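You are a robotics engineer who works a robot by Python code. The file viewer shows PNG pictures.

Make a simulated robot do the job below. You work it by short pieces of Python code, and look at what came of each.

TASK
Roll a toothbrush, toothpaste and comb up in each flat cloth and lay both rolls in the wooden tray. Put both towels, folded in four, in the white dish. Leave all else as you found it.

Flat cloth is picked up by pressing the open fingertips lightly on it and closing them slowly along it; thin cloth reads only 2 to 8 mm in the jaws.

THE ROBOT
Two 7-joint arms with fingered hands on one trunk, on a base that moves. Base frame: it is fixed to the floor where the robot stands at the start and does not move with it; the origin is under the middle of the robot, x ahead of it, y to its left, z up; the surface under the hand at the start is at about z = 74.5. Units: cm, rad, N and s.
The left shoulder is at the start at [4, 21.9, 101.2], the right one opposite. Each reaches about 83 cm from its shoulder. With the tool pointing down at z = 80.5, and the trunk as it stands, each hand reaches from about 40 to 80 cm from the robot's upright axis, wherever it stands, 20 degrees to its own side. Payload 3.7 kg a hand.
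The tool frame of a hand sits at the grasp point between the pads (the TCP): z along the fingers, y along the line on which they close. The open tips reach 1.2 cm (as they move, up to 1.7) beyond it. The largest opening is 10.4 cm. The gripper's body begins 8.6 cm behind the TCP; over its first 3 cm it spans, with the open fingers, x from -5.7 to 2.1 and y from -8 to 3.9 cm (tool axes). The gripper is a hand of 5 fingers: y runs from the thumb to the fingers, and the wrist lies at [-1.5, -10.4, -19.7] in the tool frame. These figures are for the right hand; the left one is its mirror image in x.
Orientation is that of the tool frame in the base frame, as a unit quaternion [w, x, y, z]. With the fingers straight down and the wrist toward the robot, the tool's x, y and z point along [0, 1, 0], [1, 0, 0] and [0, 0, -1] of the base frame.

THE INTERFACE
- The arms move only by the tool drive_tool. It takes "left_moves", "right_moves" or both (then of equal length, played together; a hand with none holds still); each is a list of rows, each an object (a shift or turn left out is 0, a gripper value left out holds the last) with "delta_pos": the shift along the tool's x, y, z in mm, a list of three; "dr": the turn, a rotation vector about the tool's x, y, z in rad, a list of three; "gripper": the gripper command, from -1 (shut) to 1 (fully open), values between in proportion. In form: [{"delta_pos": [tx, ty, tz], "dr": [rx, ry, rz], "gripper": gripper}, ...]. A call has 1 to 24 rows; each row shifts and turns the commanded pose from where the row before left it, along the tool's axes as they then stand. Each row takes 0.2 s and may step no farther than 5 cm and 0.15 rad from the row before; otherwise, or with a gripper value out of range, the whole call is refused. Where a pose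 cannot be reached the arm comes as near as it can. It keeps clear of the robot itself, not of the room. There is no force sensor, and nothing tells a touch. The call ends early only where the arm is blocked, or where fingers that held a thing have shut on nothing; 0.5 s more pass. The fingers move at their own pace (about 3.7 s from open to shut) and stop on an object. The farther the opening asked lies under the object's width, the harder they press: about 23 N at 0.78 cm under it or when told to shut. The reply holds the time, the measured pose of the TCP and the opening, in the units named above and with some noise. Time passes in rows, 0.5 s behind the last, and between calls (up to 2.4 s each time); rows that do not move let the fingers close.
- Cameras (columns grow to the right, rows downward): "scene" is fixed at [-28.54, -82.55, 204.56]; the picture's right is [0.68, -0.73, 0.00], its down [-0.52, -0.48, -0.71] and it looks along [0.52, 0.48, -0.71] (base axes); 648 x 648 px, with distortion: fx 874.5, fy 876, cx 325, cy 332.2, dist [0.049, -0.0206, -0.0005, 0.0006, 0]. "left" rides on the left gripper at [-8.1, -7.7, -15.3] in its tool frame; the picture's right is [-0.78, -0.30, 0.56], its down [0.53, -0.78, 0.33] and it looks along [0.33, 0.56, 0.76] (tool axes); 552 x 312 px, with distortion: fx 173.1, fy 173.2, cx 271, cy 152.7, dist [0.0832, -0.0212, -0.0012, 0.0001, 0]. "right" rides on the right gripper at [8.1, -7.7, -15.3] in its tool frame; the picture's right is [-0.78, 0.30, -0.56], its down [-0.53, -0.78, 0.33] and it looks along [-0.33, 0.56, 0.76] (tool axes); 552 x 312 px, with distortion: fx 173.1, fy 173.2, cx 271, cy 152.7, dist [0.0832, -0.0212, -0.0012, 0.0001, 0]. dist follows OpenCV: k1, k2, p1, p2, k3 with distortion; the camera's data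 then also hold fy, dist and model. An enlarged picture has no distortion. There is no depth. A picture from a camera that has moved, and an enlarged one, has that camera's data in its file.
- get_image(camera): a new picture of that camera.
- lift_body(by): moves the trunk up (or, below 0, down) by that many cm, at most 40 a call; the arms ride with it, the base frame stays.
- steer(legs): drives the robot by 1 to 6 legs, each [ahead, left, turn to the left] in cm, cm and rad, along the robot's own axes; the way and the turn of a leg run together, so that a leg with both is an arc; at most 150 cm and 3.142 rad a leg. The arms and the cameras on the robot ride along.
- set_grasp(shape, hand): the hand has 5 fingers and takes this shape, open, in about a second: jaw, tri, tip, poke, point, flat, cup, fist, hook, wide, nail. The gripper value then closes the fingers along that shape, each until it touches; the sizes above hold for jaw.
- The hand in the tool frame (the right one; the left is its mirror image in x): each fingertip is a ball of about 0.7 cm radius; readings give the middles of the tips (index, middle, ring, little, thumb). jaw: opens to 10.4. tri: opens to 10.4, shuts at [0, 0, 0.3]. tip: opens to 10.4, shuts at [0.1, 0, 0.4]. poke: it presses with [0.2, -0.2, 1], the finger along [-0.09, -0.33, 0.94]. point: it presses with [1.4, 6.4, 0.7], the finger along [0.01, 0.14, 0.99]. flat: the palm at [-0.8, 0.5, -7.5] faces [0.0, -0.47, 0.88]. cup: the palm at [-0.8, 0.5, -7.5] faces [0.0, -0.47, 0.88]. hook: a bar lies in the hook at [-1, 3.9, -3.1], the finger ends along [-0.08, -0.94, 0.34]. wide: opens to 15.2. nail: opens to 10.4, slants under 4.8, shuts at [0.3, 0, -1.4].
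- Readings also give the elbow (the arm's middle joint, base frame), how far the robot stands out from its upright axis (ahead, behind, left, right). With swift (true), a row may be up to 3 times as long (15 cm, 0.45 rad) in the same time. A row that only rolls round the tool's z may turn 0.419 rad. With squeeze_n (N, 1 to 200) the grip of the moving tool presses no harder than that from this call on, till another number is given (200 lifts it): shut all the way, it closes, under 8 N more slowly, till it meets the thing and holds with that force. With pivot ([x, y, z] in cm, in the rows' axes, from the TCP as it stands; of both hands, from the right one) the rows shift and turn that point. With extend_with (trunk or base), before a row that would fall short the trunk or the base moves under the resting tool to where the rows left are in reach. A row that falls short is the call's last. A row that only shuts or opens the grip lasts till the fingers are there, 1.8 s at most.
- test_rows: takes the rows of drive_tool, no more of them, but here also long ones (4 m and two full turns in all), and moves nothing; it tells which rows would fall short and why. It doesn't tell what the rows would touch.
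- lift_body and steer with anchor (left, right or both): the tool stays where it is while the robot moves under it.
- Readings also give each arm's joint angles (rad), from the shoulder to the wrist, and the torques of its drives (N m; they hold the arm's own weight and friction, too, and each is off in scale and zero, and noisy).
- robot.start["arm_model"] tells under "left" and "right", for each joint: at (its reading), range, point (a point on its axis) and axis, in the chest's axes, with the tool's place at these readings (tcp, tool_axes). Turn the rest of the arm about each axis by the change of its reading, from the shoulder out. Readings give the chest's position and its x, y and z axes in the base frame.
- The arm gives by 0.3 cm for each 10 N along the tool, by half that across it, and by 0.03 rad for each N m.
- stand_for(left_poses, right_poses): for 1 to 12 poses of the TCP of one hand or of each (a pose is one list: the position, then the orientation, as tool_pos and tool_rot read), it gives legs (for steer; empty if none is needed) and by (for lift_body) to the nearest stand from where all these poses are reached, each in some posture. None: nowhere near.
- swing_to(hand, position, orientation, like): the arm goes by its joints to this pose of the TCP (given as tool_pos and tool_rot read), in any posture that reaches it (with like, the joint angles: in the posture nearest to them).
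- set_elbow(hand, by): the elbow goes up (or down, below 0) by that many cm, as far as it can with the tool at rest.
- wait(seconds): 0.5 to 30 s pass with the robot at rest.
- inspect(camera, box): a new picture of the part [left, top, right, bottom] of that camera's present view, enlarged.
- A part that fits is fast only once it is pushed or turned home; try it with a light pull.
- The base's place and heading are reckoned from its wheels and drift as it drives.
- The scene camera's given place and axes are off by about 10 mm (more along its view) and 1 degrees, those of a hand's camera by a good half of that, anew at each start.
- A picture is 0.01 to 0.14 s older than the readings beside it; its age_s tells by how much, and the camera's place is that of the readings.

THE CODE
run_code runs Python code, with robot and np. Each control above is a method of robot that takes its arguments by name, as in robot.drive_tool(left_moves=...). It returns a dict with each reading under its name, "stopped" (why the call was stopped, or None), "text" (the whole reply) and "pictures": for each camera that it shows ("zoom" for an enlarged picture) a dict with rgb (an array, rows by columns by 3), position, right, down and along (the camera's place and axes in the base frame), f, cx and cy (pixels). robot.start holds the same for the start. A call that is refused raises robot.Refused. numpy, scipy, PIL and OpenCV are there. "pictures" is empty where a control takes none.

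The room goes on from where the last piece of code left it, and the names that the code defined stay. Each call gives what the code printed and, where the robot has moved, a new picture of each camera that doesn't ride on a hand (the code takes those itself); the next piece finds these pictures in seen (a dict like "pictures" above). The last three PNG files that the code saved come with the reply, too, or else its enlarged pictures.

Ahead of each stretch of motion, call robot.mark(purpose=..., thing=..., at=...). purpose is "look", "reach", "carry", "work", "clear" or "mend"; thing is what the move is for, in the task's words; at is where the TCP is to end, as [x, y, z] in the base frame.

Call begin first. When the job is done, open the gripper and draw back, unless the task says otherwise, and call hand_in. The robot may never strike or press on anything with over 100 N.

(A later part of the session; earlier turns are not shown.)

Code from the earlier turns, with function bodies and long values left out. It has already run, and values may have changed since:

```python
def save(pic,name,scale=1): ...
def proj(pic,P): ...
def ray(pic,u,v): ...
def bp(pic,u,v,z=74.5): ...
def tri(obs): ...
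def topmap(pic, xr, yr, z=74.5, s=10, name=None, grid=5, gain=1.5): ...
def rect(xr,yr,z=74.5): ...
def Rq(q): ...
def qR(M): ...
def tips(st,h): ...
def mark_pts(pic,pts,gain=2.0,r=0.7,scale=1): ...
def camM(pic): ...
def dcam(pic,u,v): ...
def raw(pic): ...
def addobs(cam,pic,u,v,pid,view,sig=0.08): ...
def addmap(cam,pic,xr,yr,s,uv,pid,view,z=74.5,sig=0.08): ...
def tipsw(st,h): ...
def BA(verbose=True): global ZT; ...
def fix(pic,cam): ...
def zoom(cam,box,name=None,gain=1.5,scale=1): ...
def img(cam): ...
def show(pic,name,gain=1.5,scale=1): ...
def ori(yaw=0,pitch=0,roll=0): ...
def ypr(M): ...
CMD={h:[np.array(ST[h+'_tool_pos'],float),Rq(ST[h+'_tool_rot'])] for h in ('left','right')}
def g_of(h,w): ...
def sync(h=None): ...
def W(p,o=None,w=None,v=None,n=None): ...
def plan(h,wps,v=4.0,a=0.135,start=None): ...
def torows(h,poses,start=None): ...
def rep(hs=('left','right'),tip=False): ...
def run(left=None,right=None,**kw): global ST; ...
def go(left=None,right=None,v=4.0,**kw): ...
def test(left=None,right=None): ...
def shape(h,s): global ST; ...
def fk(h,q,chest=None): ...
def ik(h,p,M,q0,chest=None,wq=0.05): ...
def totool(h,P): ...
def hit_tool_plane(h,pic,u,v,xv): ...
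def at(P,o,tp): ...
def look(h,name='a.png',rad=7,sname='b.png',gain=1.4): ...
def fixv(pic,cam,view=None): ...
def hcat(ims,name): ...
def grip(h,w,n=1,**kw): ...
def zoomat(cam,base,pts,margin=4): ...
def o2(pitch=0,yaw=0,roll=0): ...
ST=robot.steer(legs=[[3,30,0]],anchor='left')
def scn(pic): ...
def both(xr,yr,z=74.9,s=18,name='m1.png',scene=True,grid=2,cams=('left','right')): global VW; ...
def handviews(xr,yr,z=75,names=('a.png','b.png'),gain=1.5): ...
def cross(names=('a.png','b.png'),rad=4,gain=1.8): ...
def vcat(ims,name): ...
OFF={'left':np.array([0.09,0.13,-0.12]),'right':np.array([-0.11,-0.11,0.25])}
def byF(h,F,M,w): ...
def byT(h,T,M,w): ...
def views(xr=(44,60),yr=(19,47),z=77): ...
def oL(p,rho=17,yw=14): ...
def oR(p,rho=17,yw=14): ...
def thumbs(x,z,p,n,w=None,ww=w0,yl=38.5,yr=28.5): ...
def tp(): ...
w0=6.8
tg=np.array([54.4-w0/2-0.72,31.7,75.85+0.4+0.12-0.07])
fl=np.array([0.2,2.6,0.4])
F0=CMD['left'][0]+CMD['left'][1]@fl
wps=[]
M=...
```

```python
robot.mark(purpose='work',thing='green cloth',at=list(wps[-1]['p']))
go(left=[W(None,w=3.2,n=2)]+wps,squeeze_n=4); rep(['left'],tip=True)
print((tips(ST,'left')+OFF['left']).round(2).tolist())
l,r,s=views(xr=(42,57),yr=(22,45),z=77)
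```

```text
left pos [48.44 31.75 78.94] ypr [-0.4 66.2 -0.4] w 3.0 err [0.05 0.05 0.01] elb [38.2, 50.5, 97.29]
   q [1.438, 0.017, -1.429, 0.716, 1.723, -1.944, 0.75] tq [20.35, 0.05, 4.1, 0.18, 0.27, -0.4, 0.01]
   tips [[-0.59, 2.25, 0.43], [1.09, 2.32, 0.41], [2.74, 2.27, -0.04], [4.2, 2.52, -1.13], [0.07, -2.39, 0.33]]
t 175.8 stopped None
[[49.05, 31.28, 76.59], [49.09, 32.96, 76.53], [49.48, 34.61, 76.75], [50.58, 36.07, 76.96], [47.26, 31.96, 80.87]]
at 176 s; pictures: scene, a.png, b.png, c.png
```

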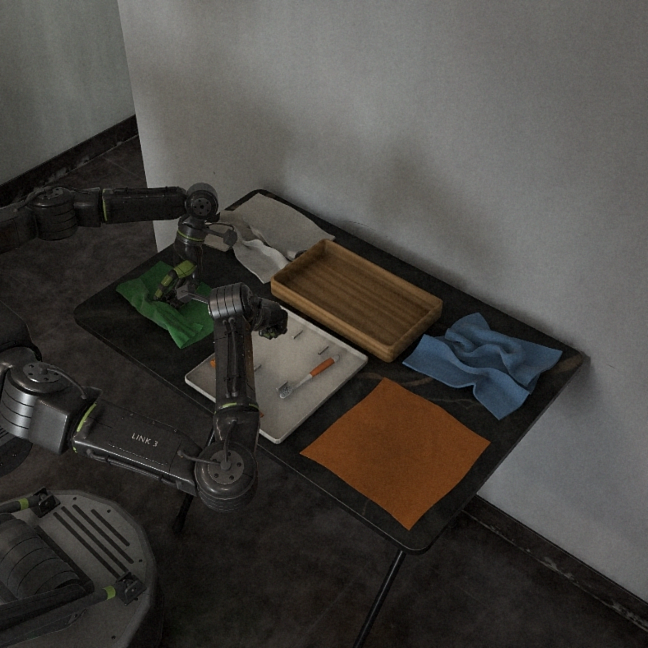

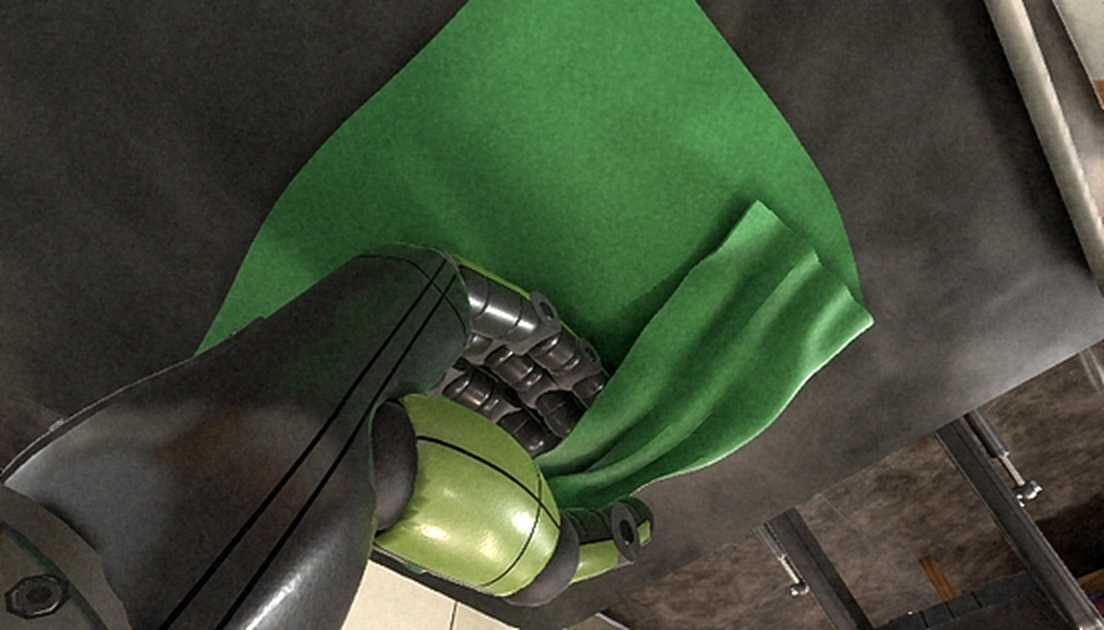

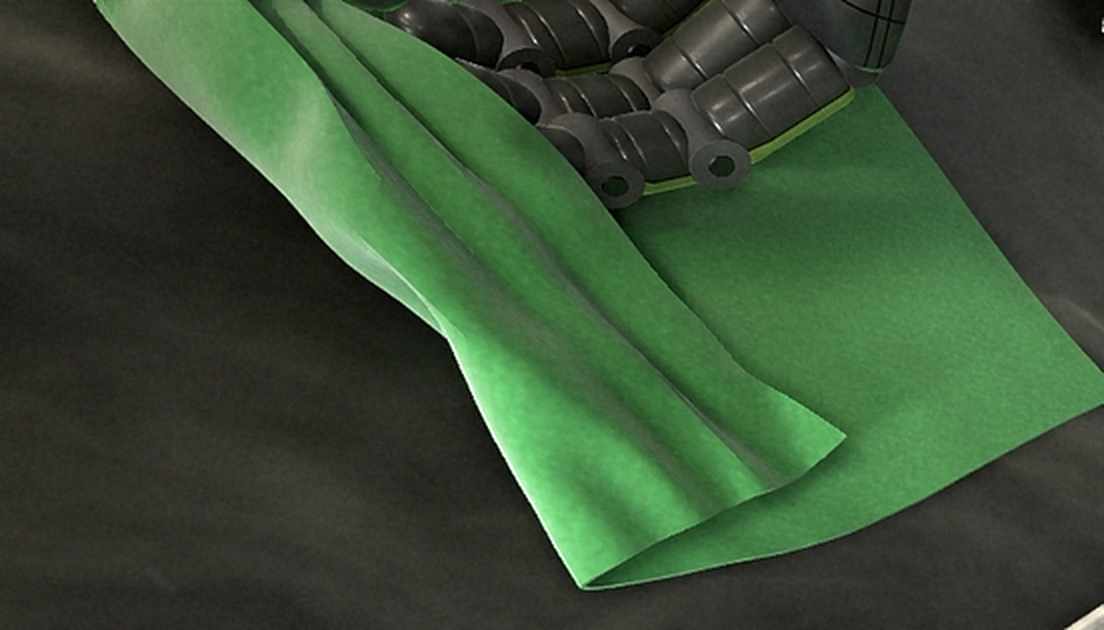

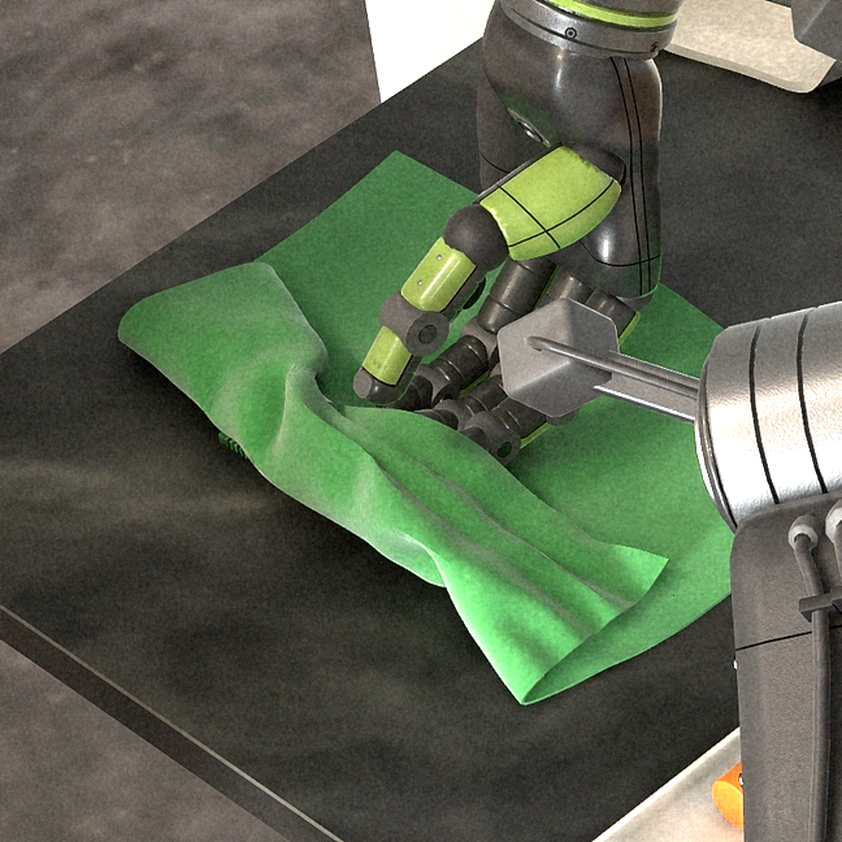

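```python
robot.mark(purpose='mend',thing='green cloth',at=list(CMD['left'][0]+[-0.2,0,-0.6]))
go(left=[W(CMD['left'][0]+[-0.4,0,-0.9],w=0,n=5),W(None,n=2)],squeeze_n=7); rep(['left'],tip=True)
print((tips(ST,'left')+OFF['left']).round(2).tolist())
l,r,s=views(xr=(40,57),yr=(21,46),z=77)
topmap(s,(34,62),(18,50),z=75.5,s=28,grid=2,gain=1.8,name='a.png')
```

```text
left pos [48.02 31.79 78.05] ypr [-0.2 66.  -0.3] w 0.0 err [0.03 0.09 0.02] elb [38.24, 51.11, 96.71]
   q [1.419, 0.037, -1.429, 0.757, 1.716, -1.927, 0.773] tq [19.86, -0.86, 4.3, -0.18, 0.36, -0.4, -0.05]
   tips [[-0.63, 0.36, 0.51], [1.15, 0.34, 0.4], [2.68, 0.0, 0.07], [4.22, 0.14, -1.2], [-0.02, -0.69, 0.45]]
t 178.0 stopped None
[[47.79, 31.29, 77.4], [47.88, 33.07, 77.45], [48.04, 34.6, 77.9], [49.26, 36.14, 78.28], [47.42, 31.9, 78.38]]
at 178 s; pictures: scene, b.png, c.png, a.png
```

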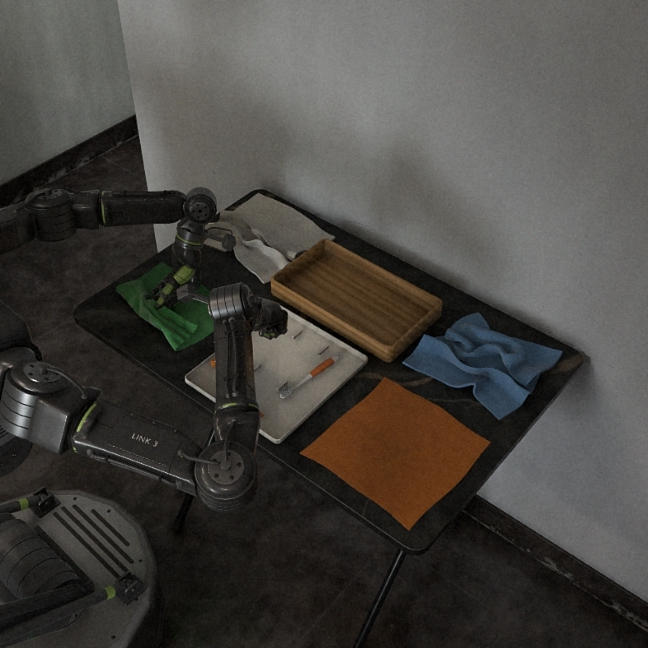

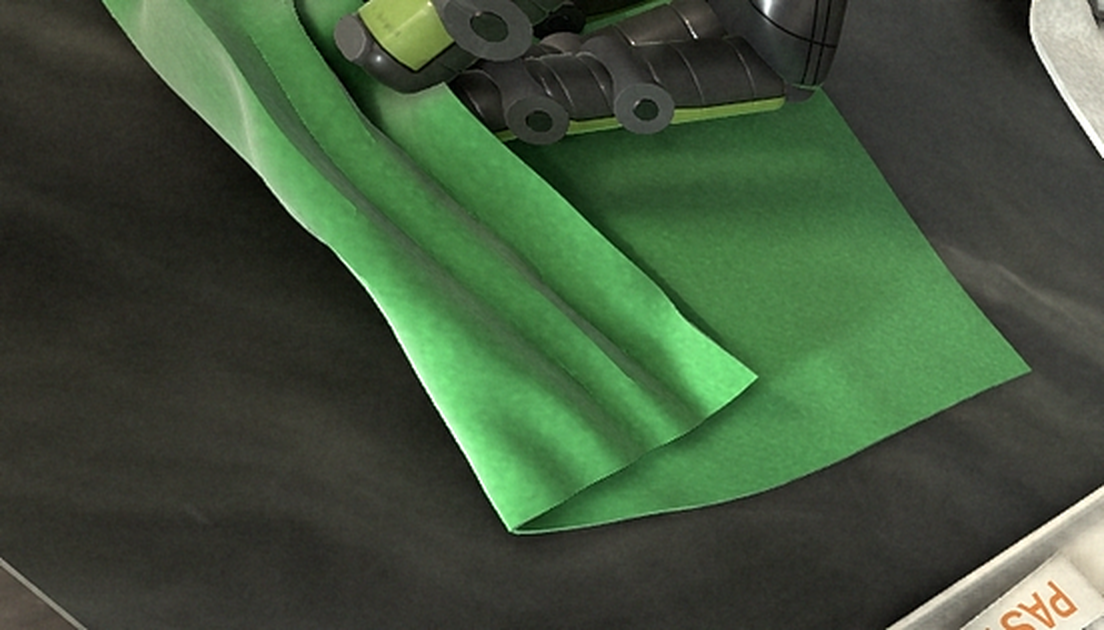

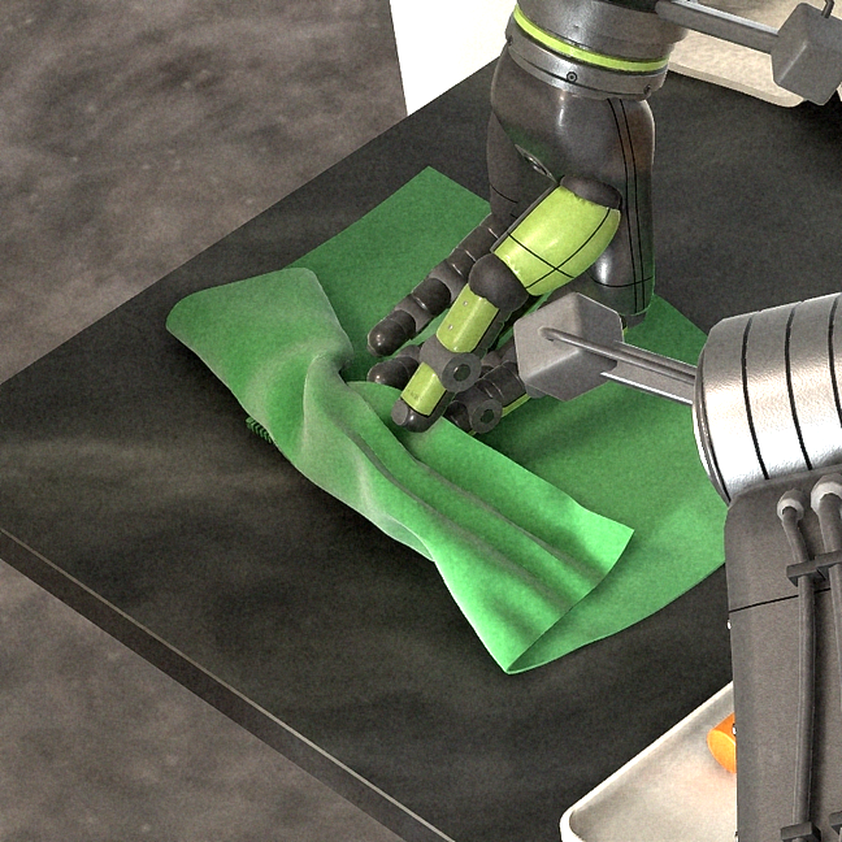

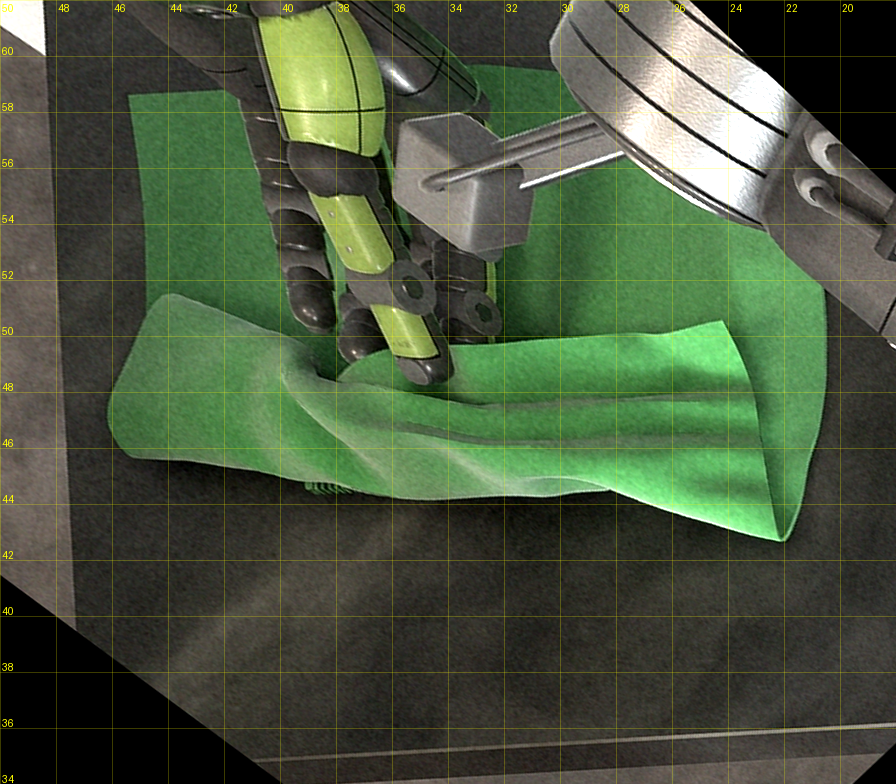

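```python
robot.mark(purpose='mend',thing='green cloth',at=[41,32,82])
go(left=[W((47.5,32,81),o2(50),n=3),W((44.3,32.3,83),o2(28),n=3),W((41,32.5,82),o2(8),n=3)]); rep(['left'],tip=True)
l,r,s=views(xr=(36,57),yr=(21,46),z=78)
```

```text
left pos [41.02 32.5  81.99] ypr [ 0.1  8.2 -0.2] w 0.0 err [ 0.02  0.   -0.01] elb [36.2, 63.4, 103.99]
   q [1.667, 0.431, -1.593, 2.171, 1.155, -1.616, 1.738] tq [14.11, -0.41, 6.16, -1.46, -0.59, -0.16, -0.09]
   tips [[-0.59, 0.29, 0.44], [1.11, 0.16, 0.4], [2.7, -0.12, 0.06], [4.22, 0.14, -1.2], [0.11, -0.7, 0.4]]
t 180.8 stopped None
at 184 s; pictures: scene, a.png, b.png, c.png
```

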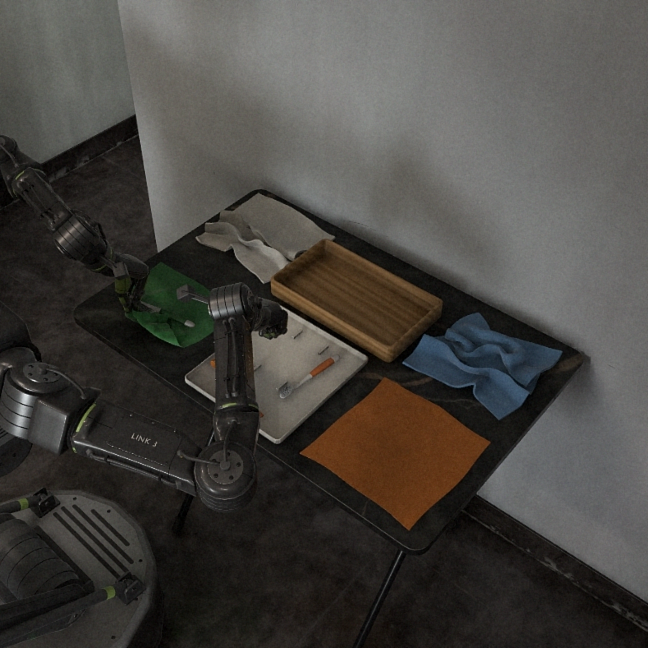

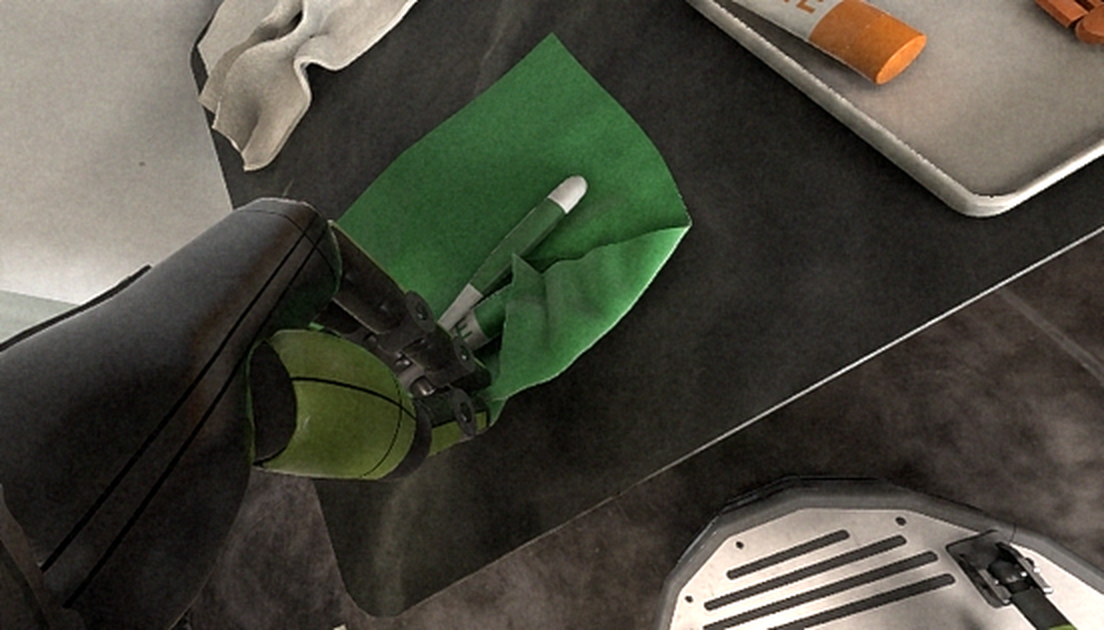

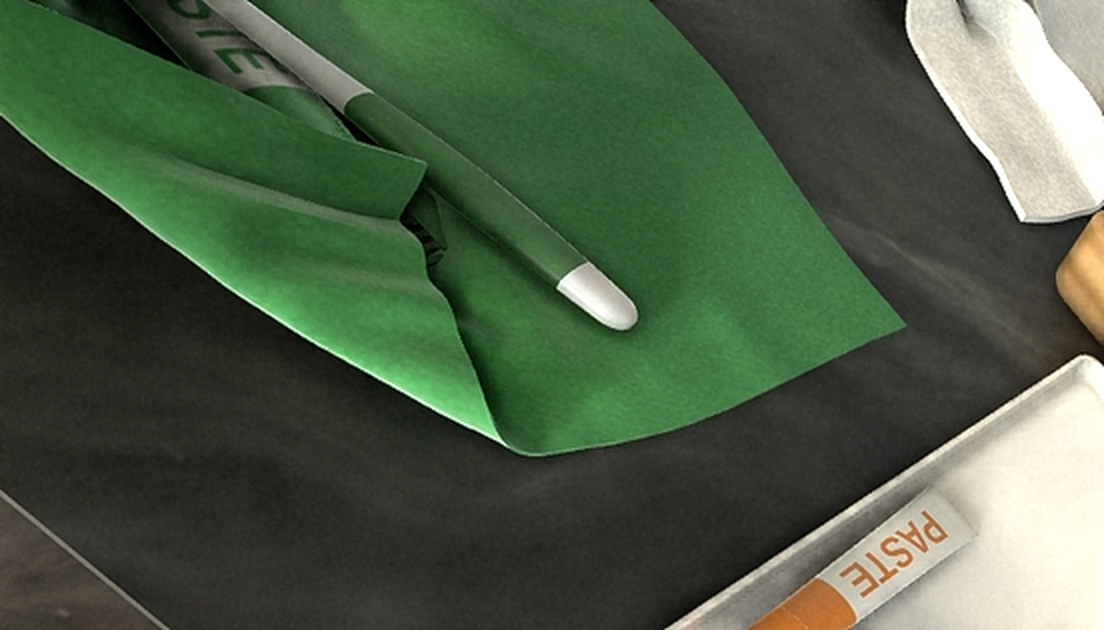

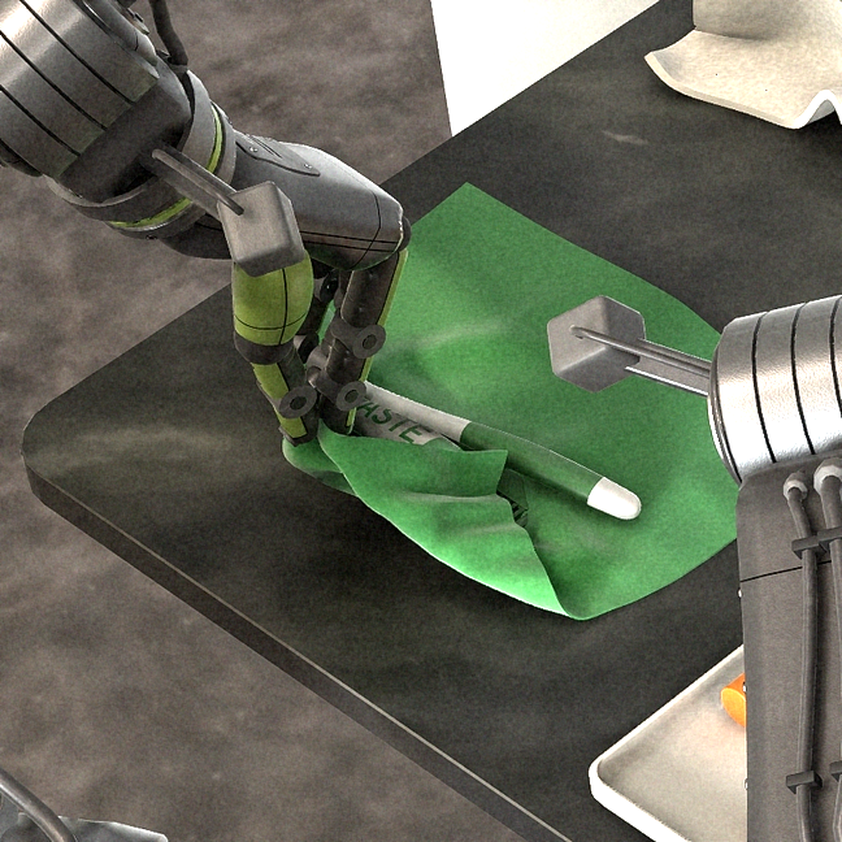

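```python
robot.mark(purpose='mend',thing='green cloth',at=[36.8,32.5,77.3])
go(left=[W((38.3,32.5,80),o2(-3),n=2),W((36.8,32.5,77.3),o2(-12),n=3),W(None,w=2.5,n=3)]); rep(['left'],tip=True)
go(left=[W((36.3,33,81),o2(-5),n=2),W((42,44,86),o2(5,-15),n=4)]); rep(['left'])
l,r,s=views(xr=(34,60),yr=(20,47),z=76)
hcat([topmap(fixv(l,'left'),(33,62),(18,49),z=75.3,s=26,grid=2,gain=1.5),topmap(s,(33,62),(18,49),z=75.3,s=26,grid=2,gain=1.8)],'b.png')
```

```text
left pos [36.78 32.54 77.32] ypr [  0.2 -12.1   0.1] w 2.62 err [-0.02  0.04  0.02] elb [38.01, 57.59, 102.61]
   q [1.637, 0.239, -1.927, 2.447, 0.674, -1.85, 2.225] tq [13.25, 0.52, 4.68, -0.25, -0.74, -0.61, -0.03]
   tips [[-0.61, 1.83, 0.38], [1.1, 2.08, 0.4], [2.79, 1.93, -0.03], [4.27, 2.21, -1.29], [0.03, -1.99, 0.3]]
t 187.4 stopped None
left pos [41.93 44.04 85.92] ypr [-15.2   4.4  -1.4] w 2.62 err [-0.07  0.04 -0.08] elb [25.99, 76.6, 106.49]
   q [1.843, 0.953, -1.663, 2.332, 1.26, -1.295, 1.19] tq [11.81, -1.78, 5.87, -2.05, -0.68, 0.25, -0.06]
t 189.8 stopped None
at 190 s; pictures: scene, a.png, c.png, b.png
```

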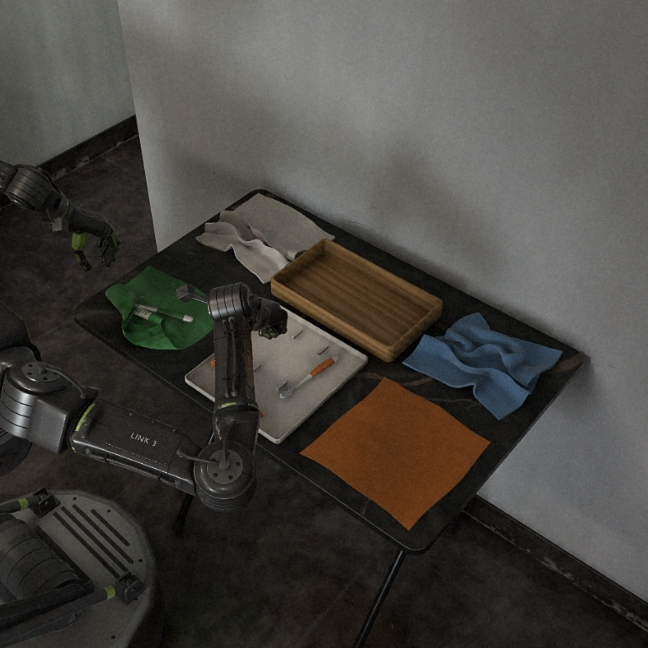

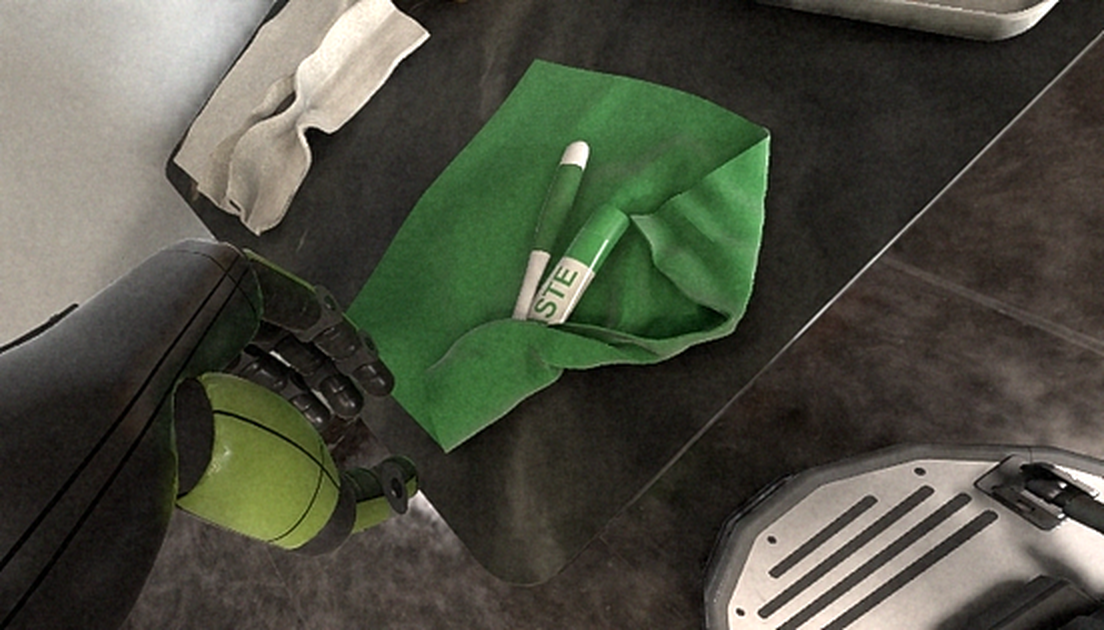

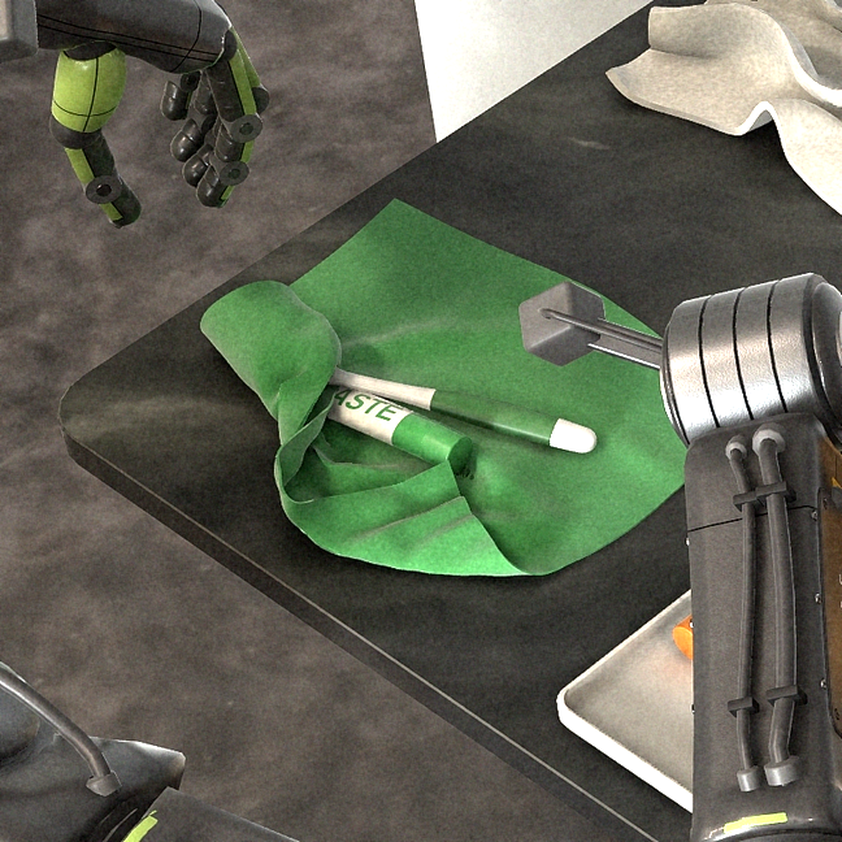

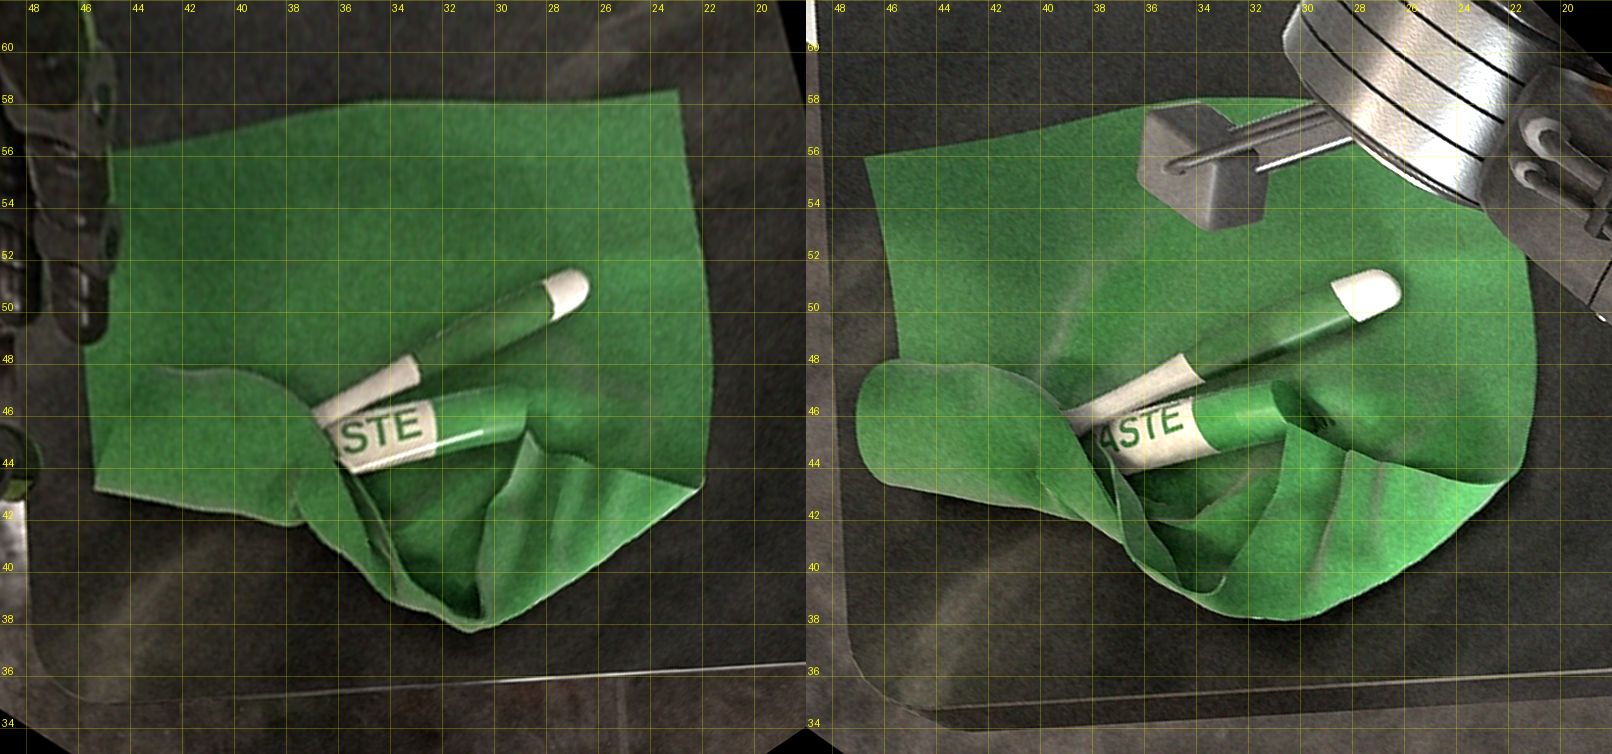

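```python
l=zoomat('left',img('left'),rect((38,50),(25,40),76),margin=2); r=zoomat('right',img('right'),rect((38,50),(24,40),76),margin=2); s=scn(zoomat('scene',scn(img('scene')),rect((38,50),(25,42),76),margin=2))
show(l,'a.png',1.6,2); show(r,'b.png',1.8,2); show(s,'c.png',2,1.5)
```

```text
at 190 s; pictures: a.png, b.png, c.png
```

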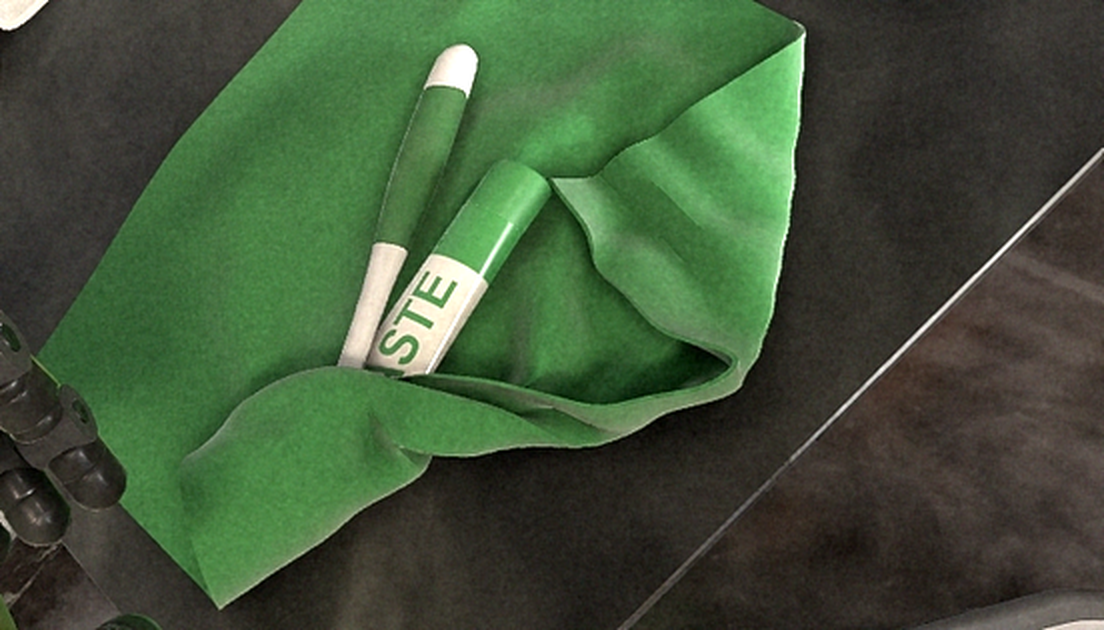

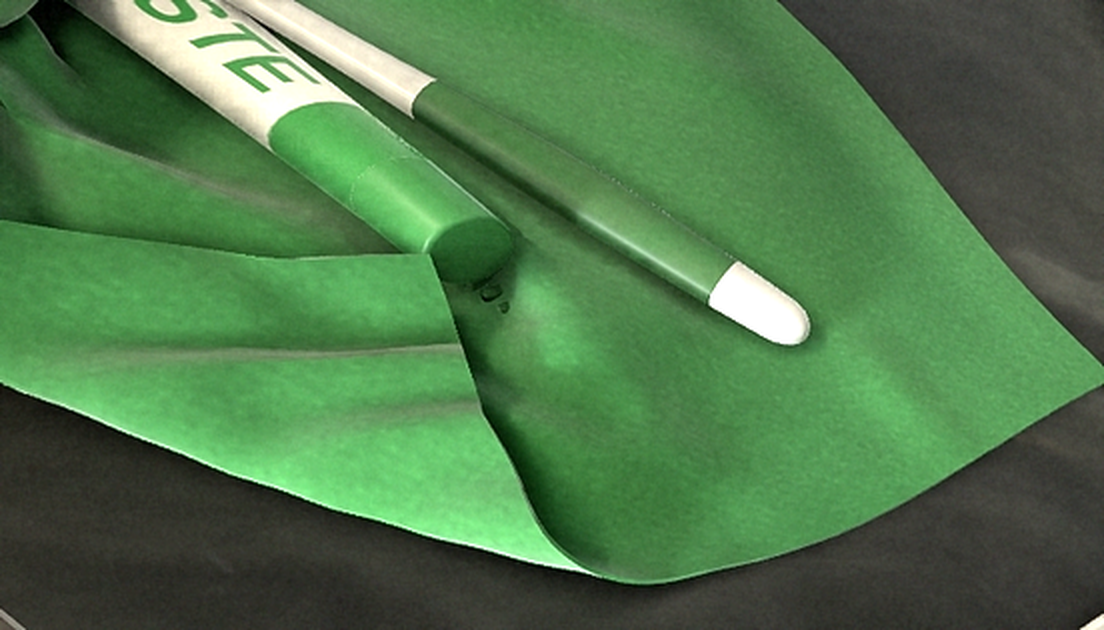

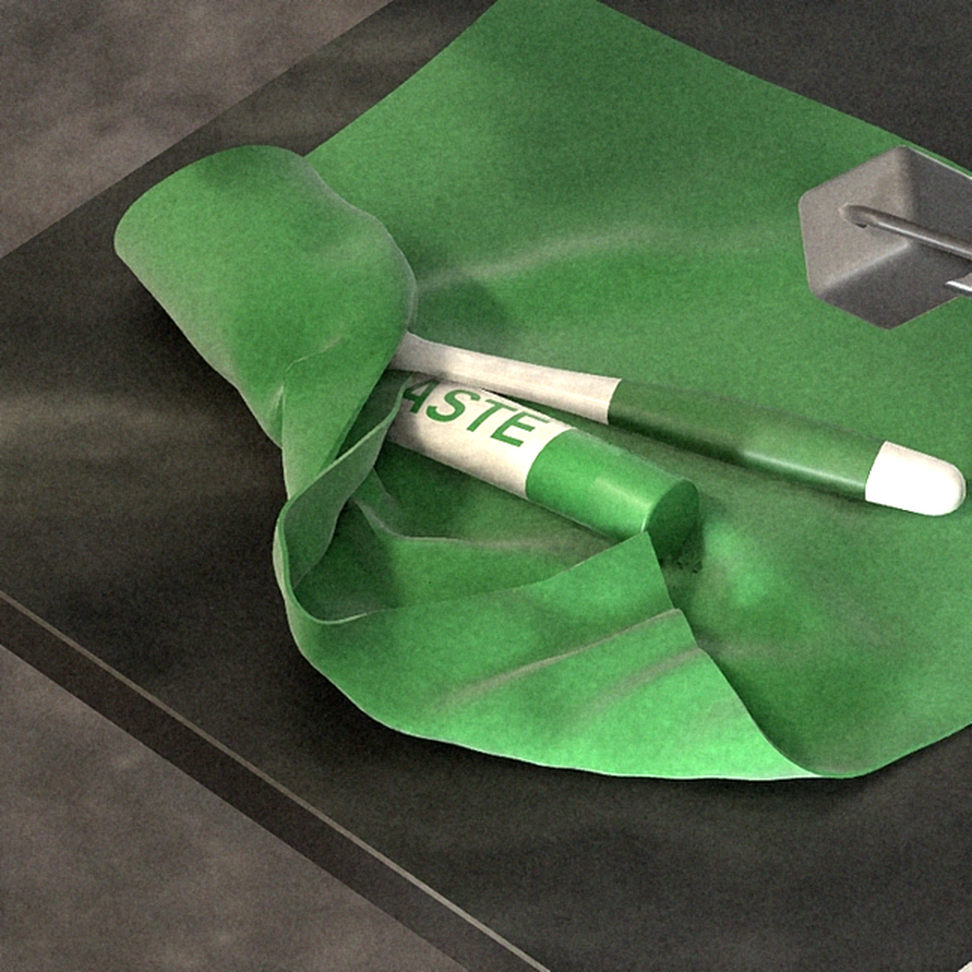

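```python
l,r,s=views((34,62),(18,50),76)
S=img('scene'); show(S,'c.png',1.5,1.6)
show(s,'b.png',2,1.5)
print(l['rgb'].shape,s['rgb'].shape)
```

```text
(315, 552, 3) (648, 648, 3)
at 190 s; pictures: a.png, c.png, b.png
```

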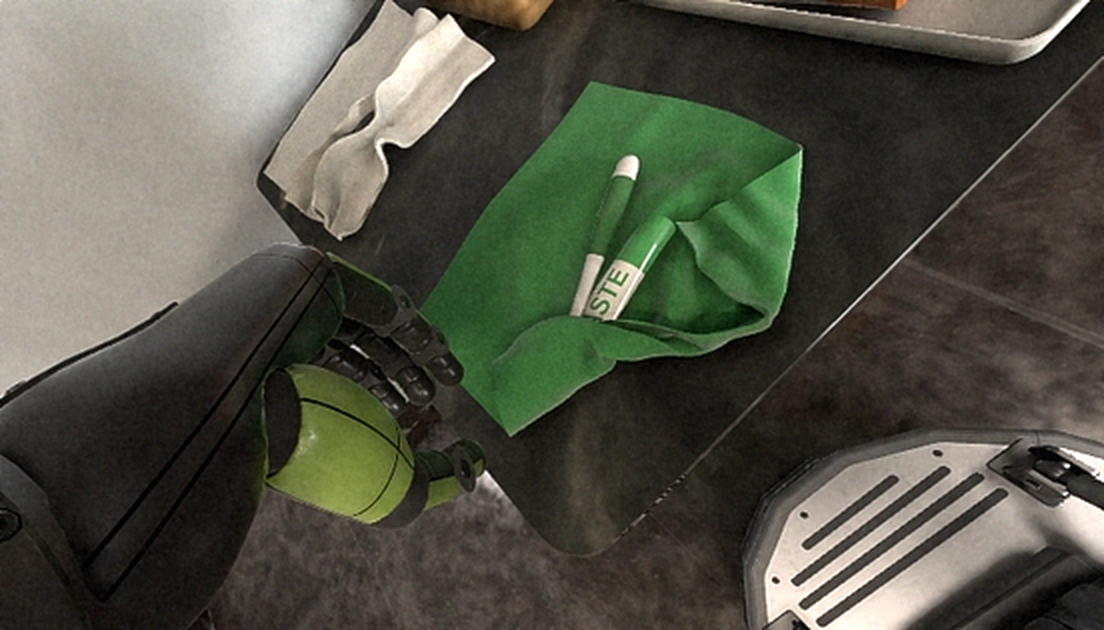

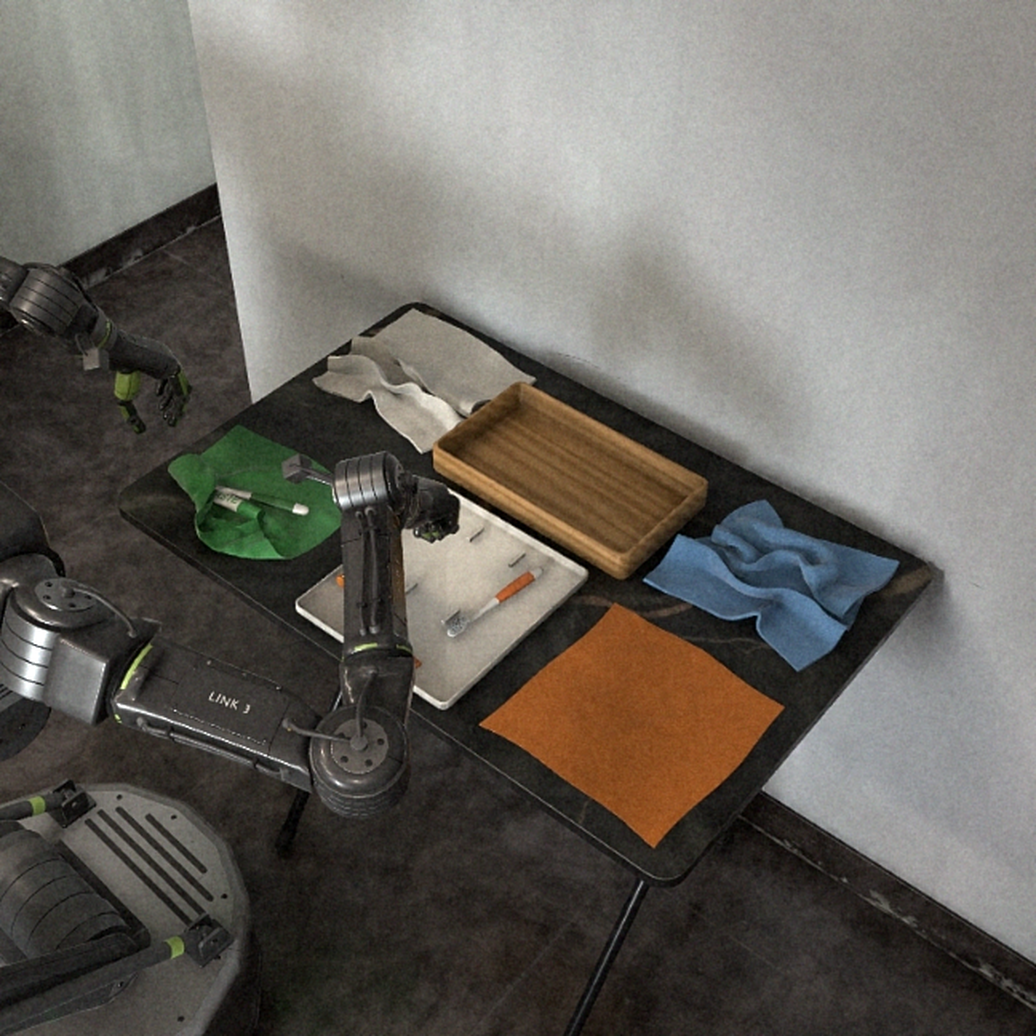

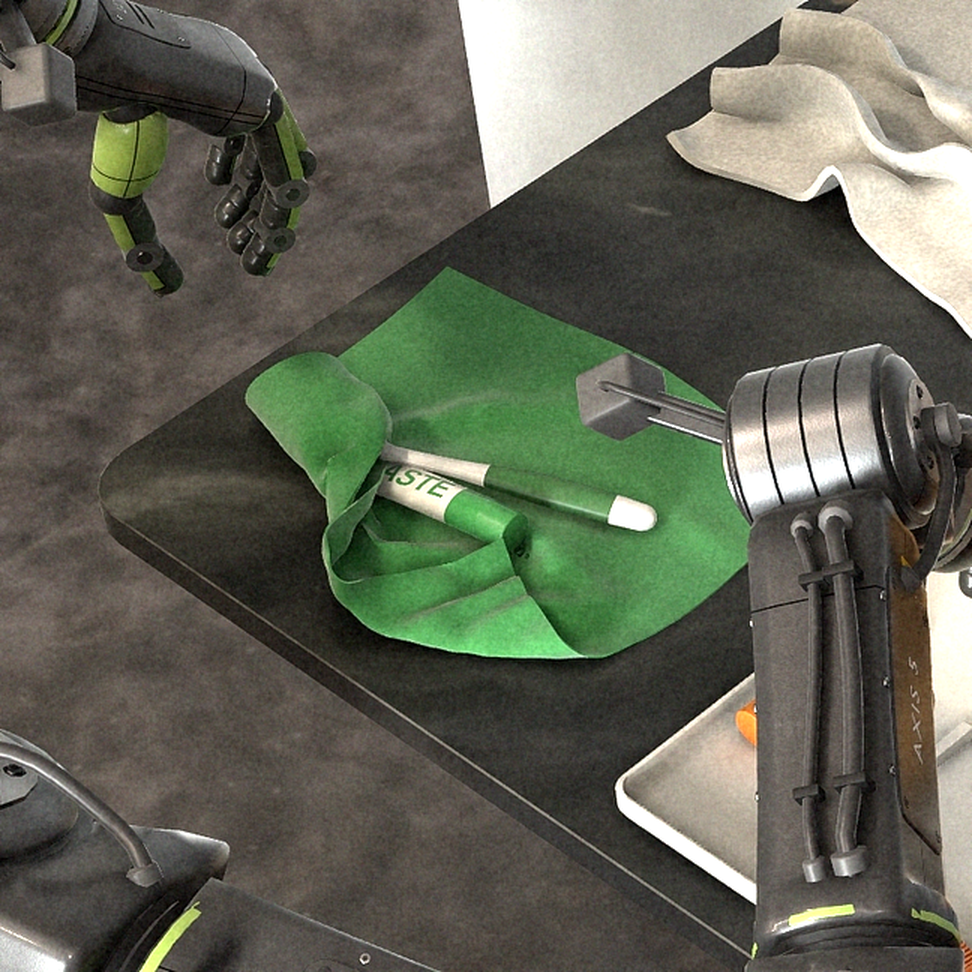

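```python
both((36,60),(20,48),z=76,s=20,name='m1.png')
l,r,s=views((41,54),(24,42),76)
show(l,'a.png',1.5,2); show(r,'b.png',1.5,2)
import os; os.utime('m1.png')
rep()
```

```text
left pos [41.93 44.04 85.92] ypr [-15.2   4.4  -1.4] w 2.62 err [-0.07  0.04 -0.08] elb [25.99, 76.6, 106.49]
   q [1.843, 0.953, -1.663, 2.332, 1.26, -1.295, 1.19] tq [11.81, -1.78, 5.87, -2.05, -0.68, 0.25, -0.06]
right pos [48.99  4.24 85.11] ypr [20.  -0.1  0.1] w 5.64 err [-0.01  0.24  0.11] elb [19.71, -20.5, 96.09]
   q [1.103, 1.168, -0.883, 2.089, 1.229, -1.306, 0.501] tq [14.19, 4.54, 6.09, 0.83, -0.35, 0.88, 0.18]
t 189.8 stopped None
at 190 s; pictures: a.png, b.png, m1.png
```

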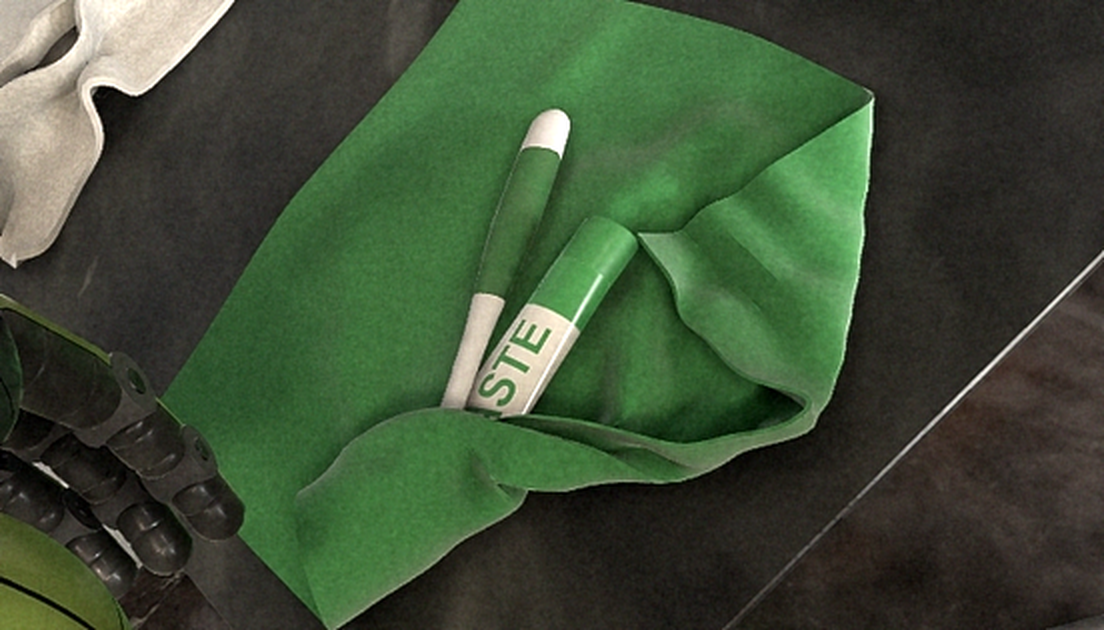

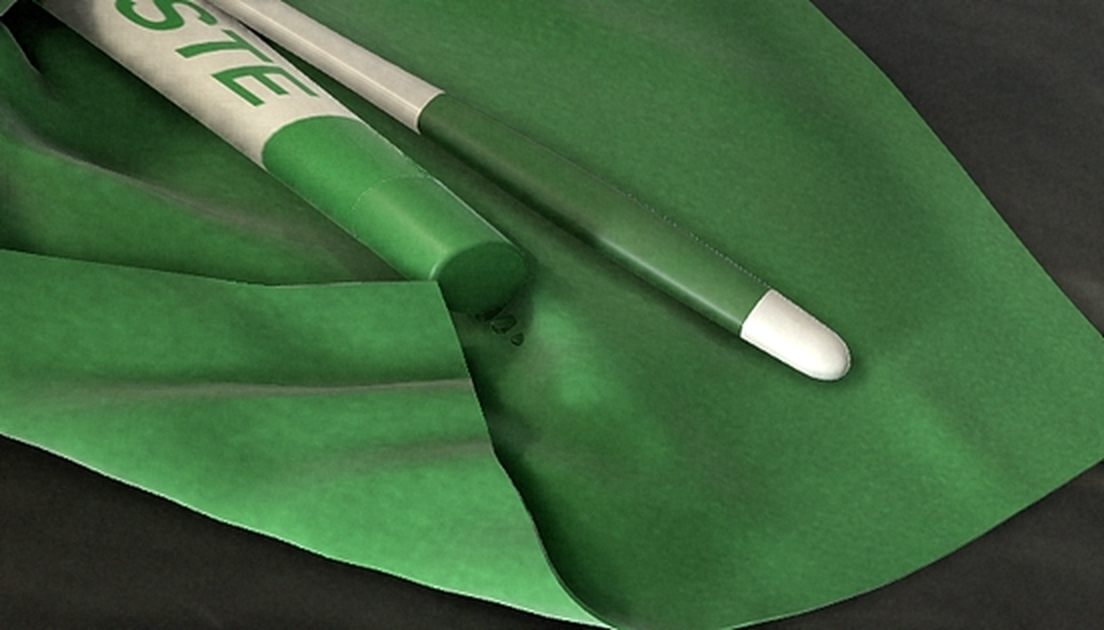

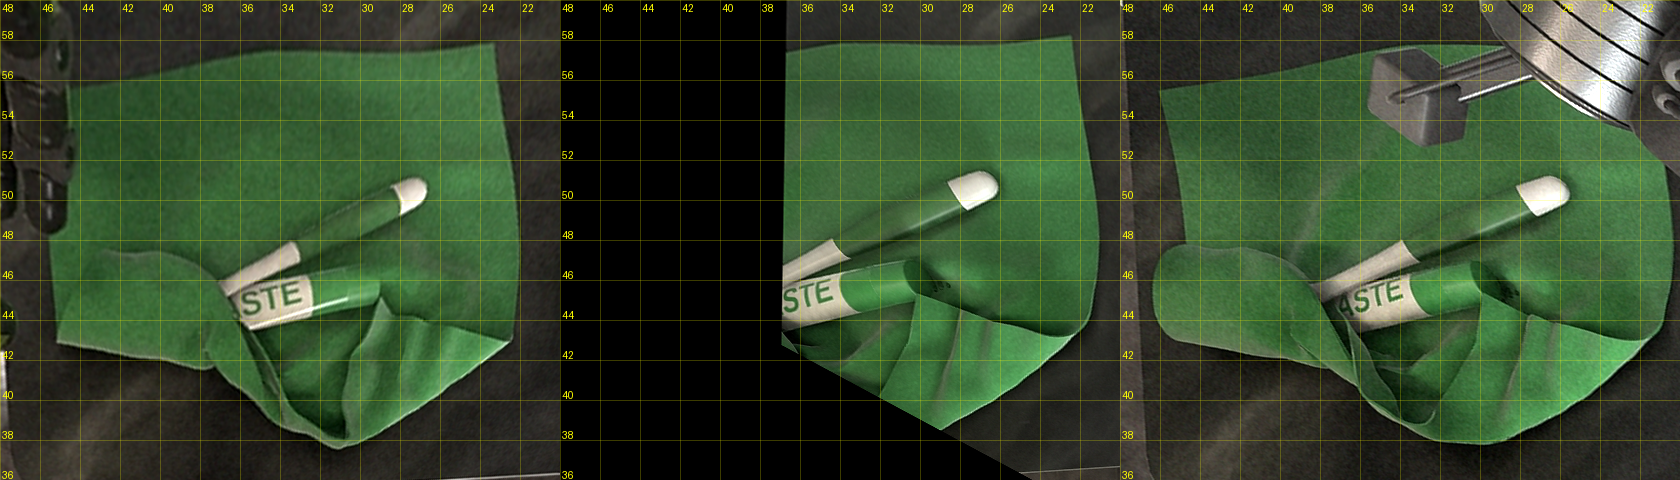

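```python
L=fixv(l,'left'); R=fixv(r,'right')
def T2(a,b): return tri([(L,a[0]/2,a[1]/2),(R,b[0]/2,b[1]/2)])
```

```text
at 190 s; pictures: none, as the robot has not moved
```

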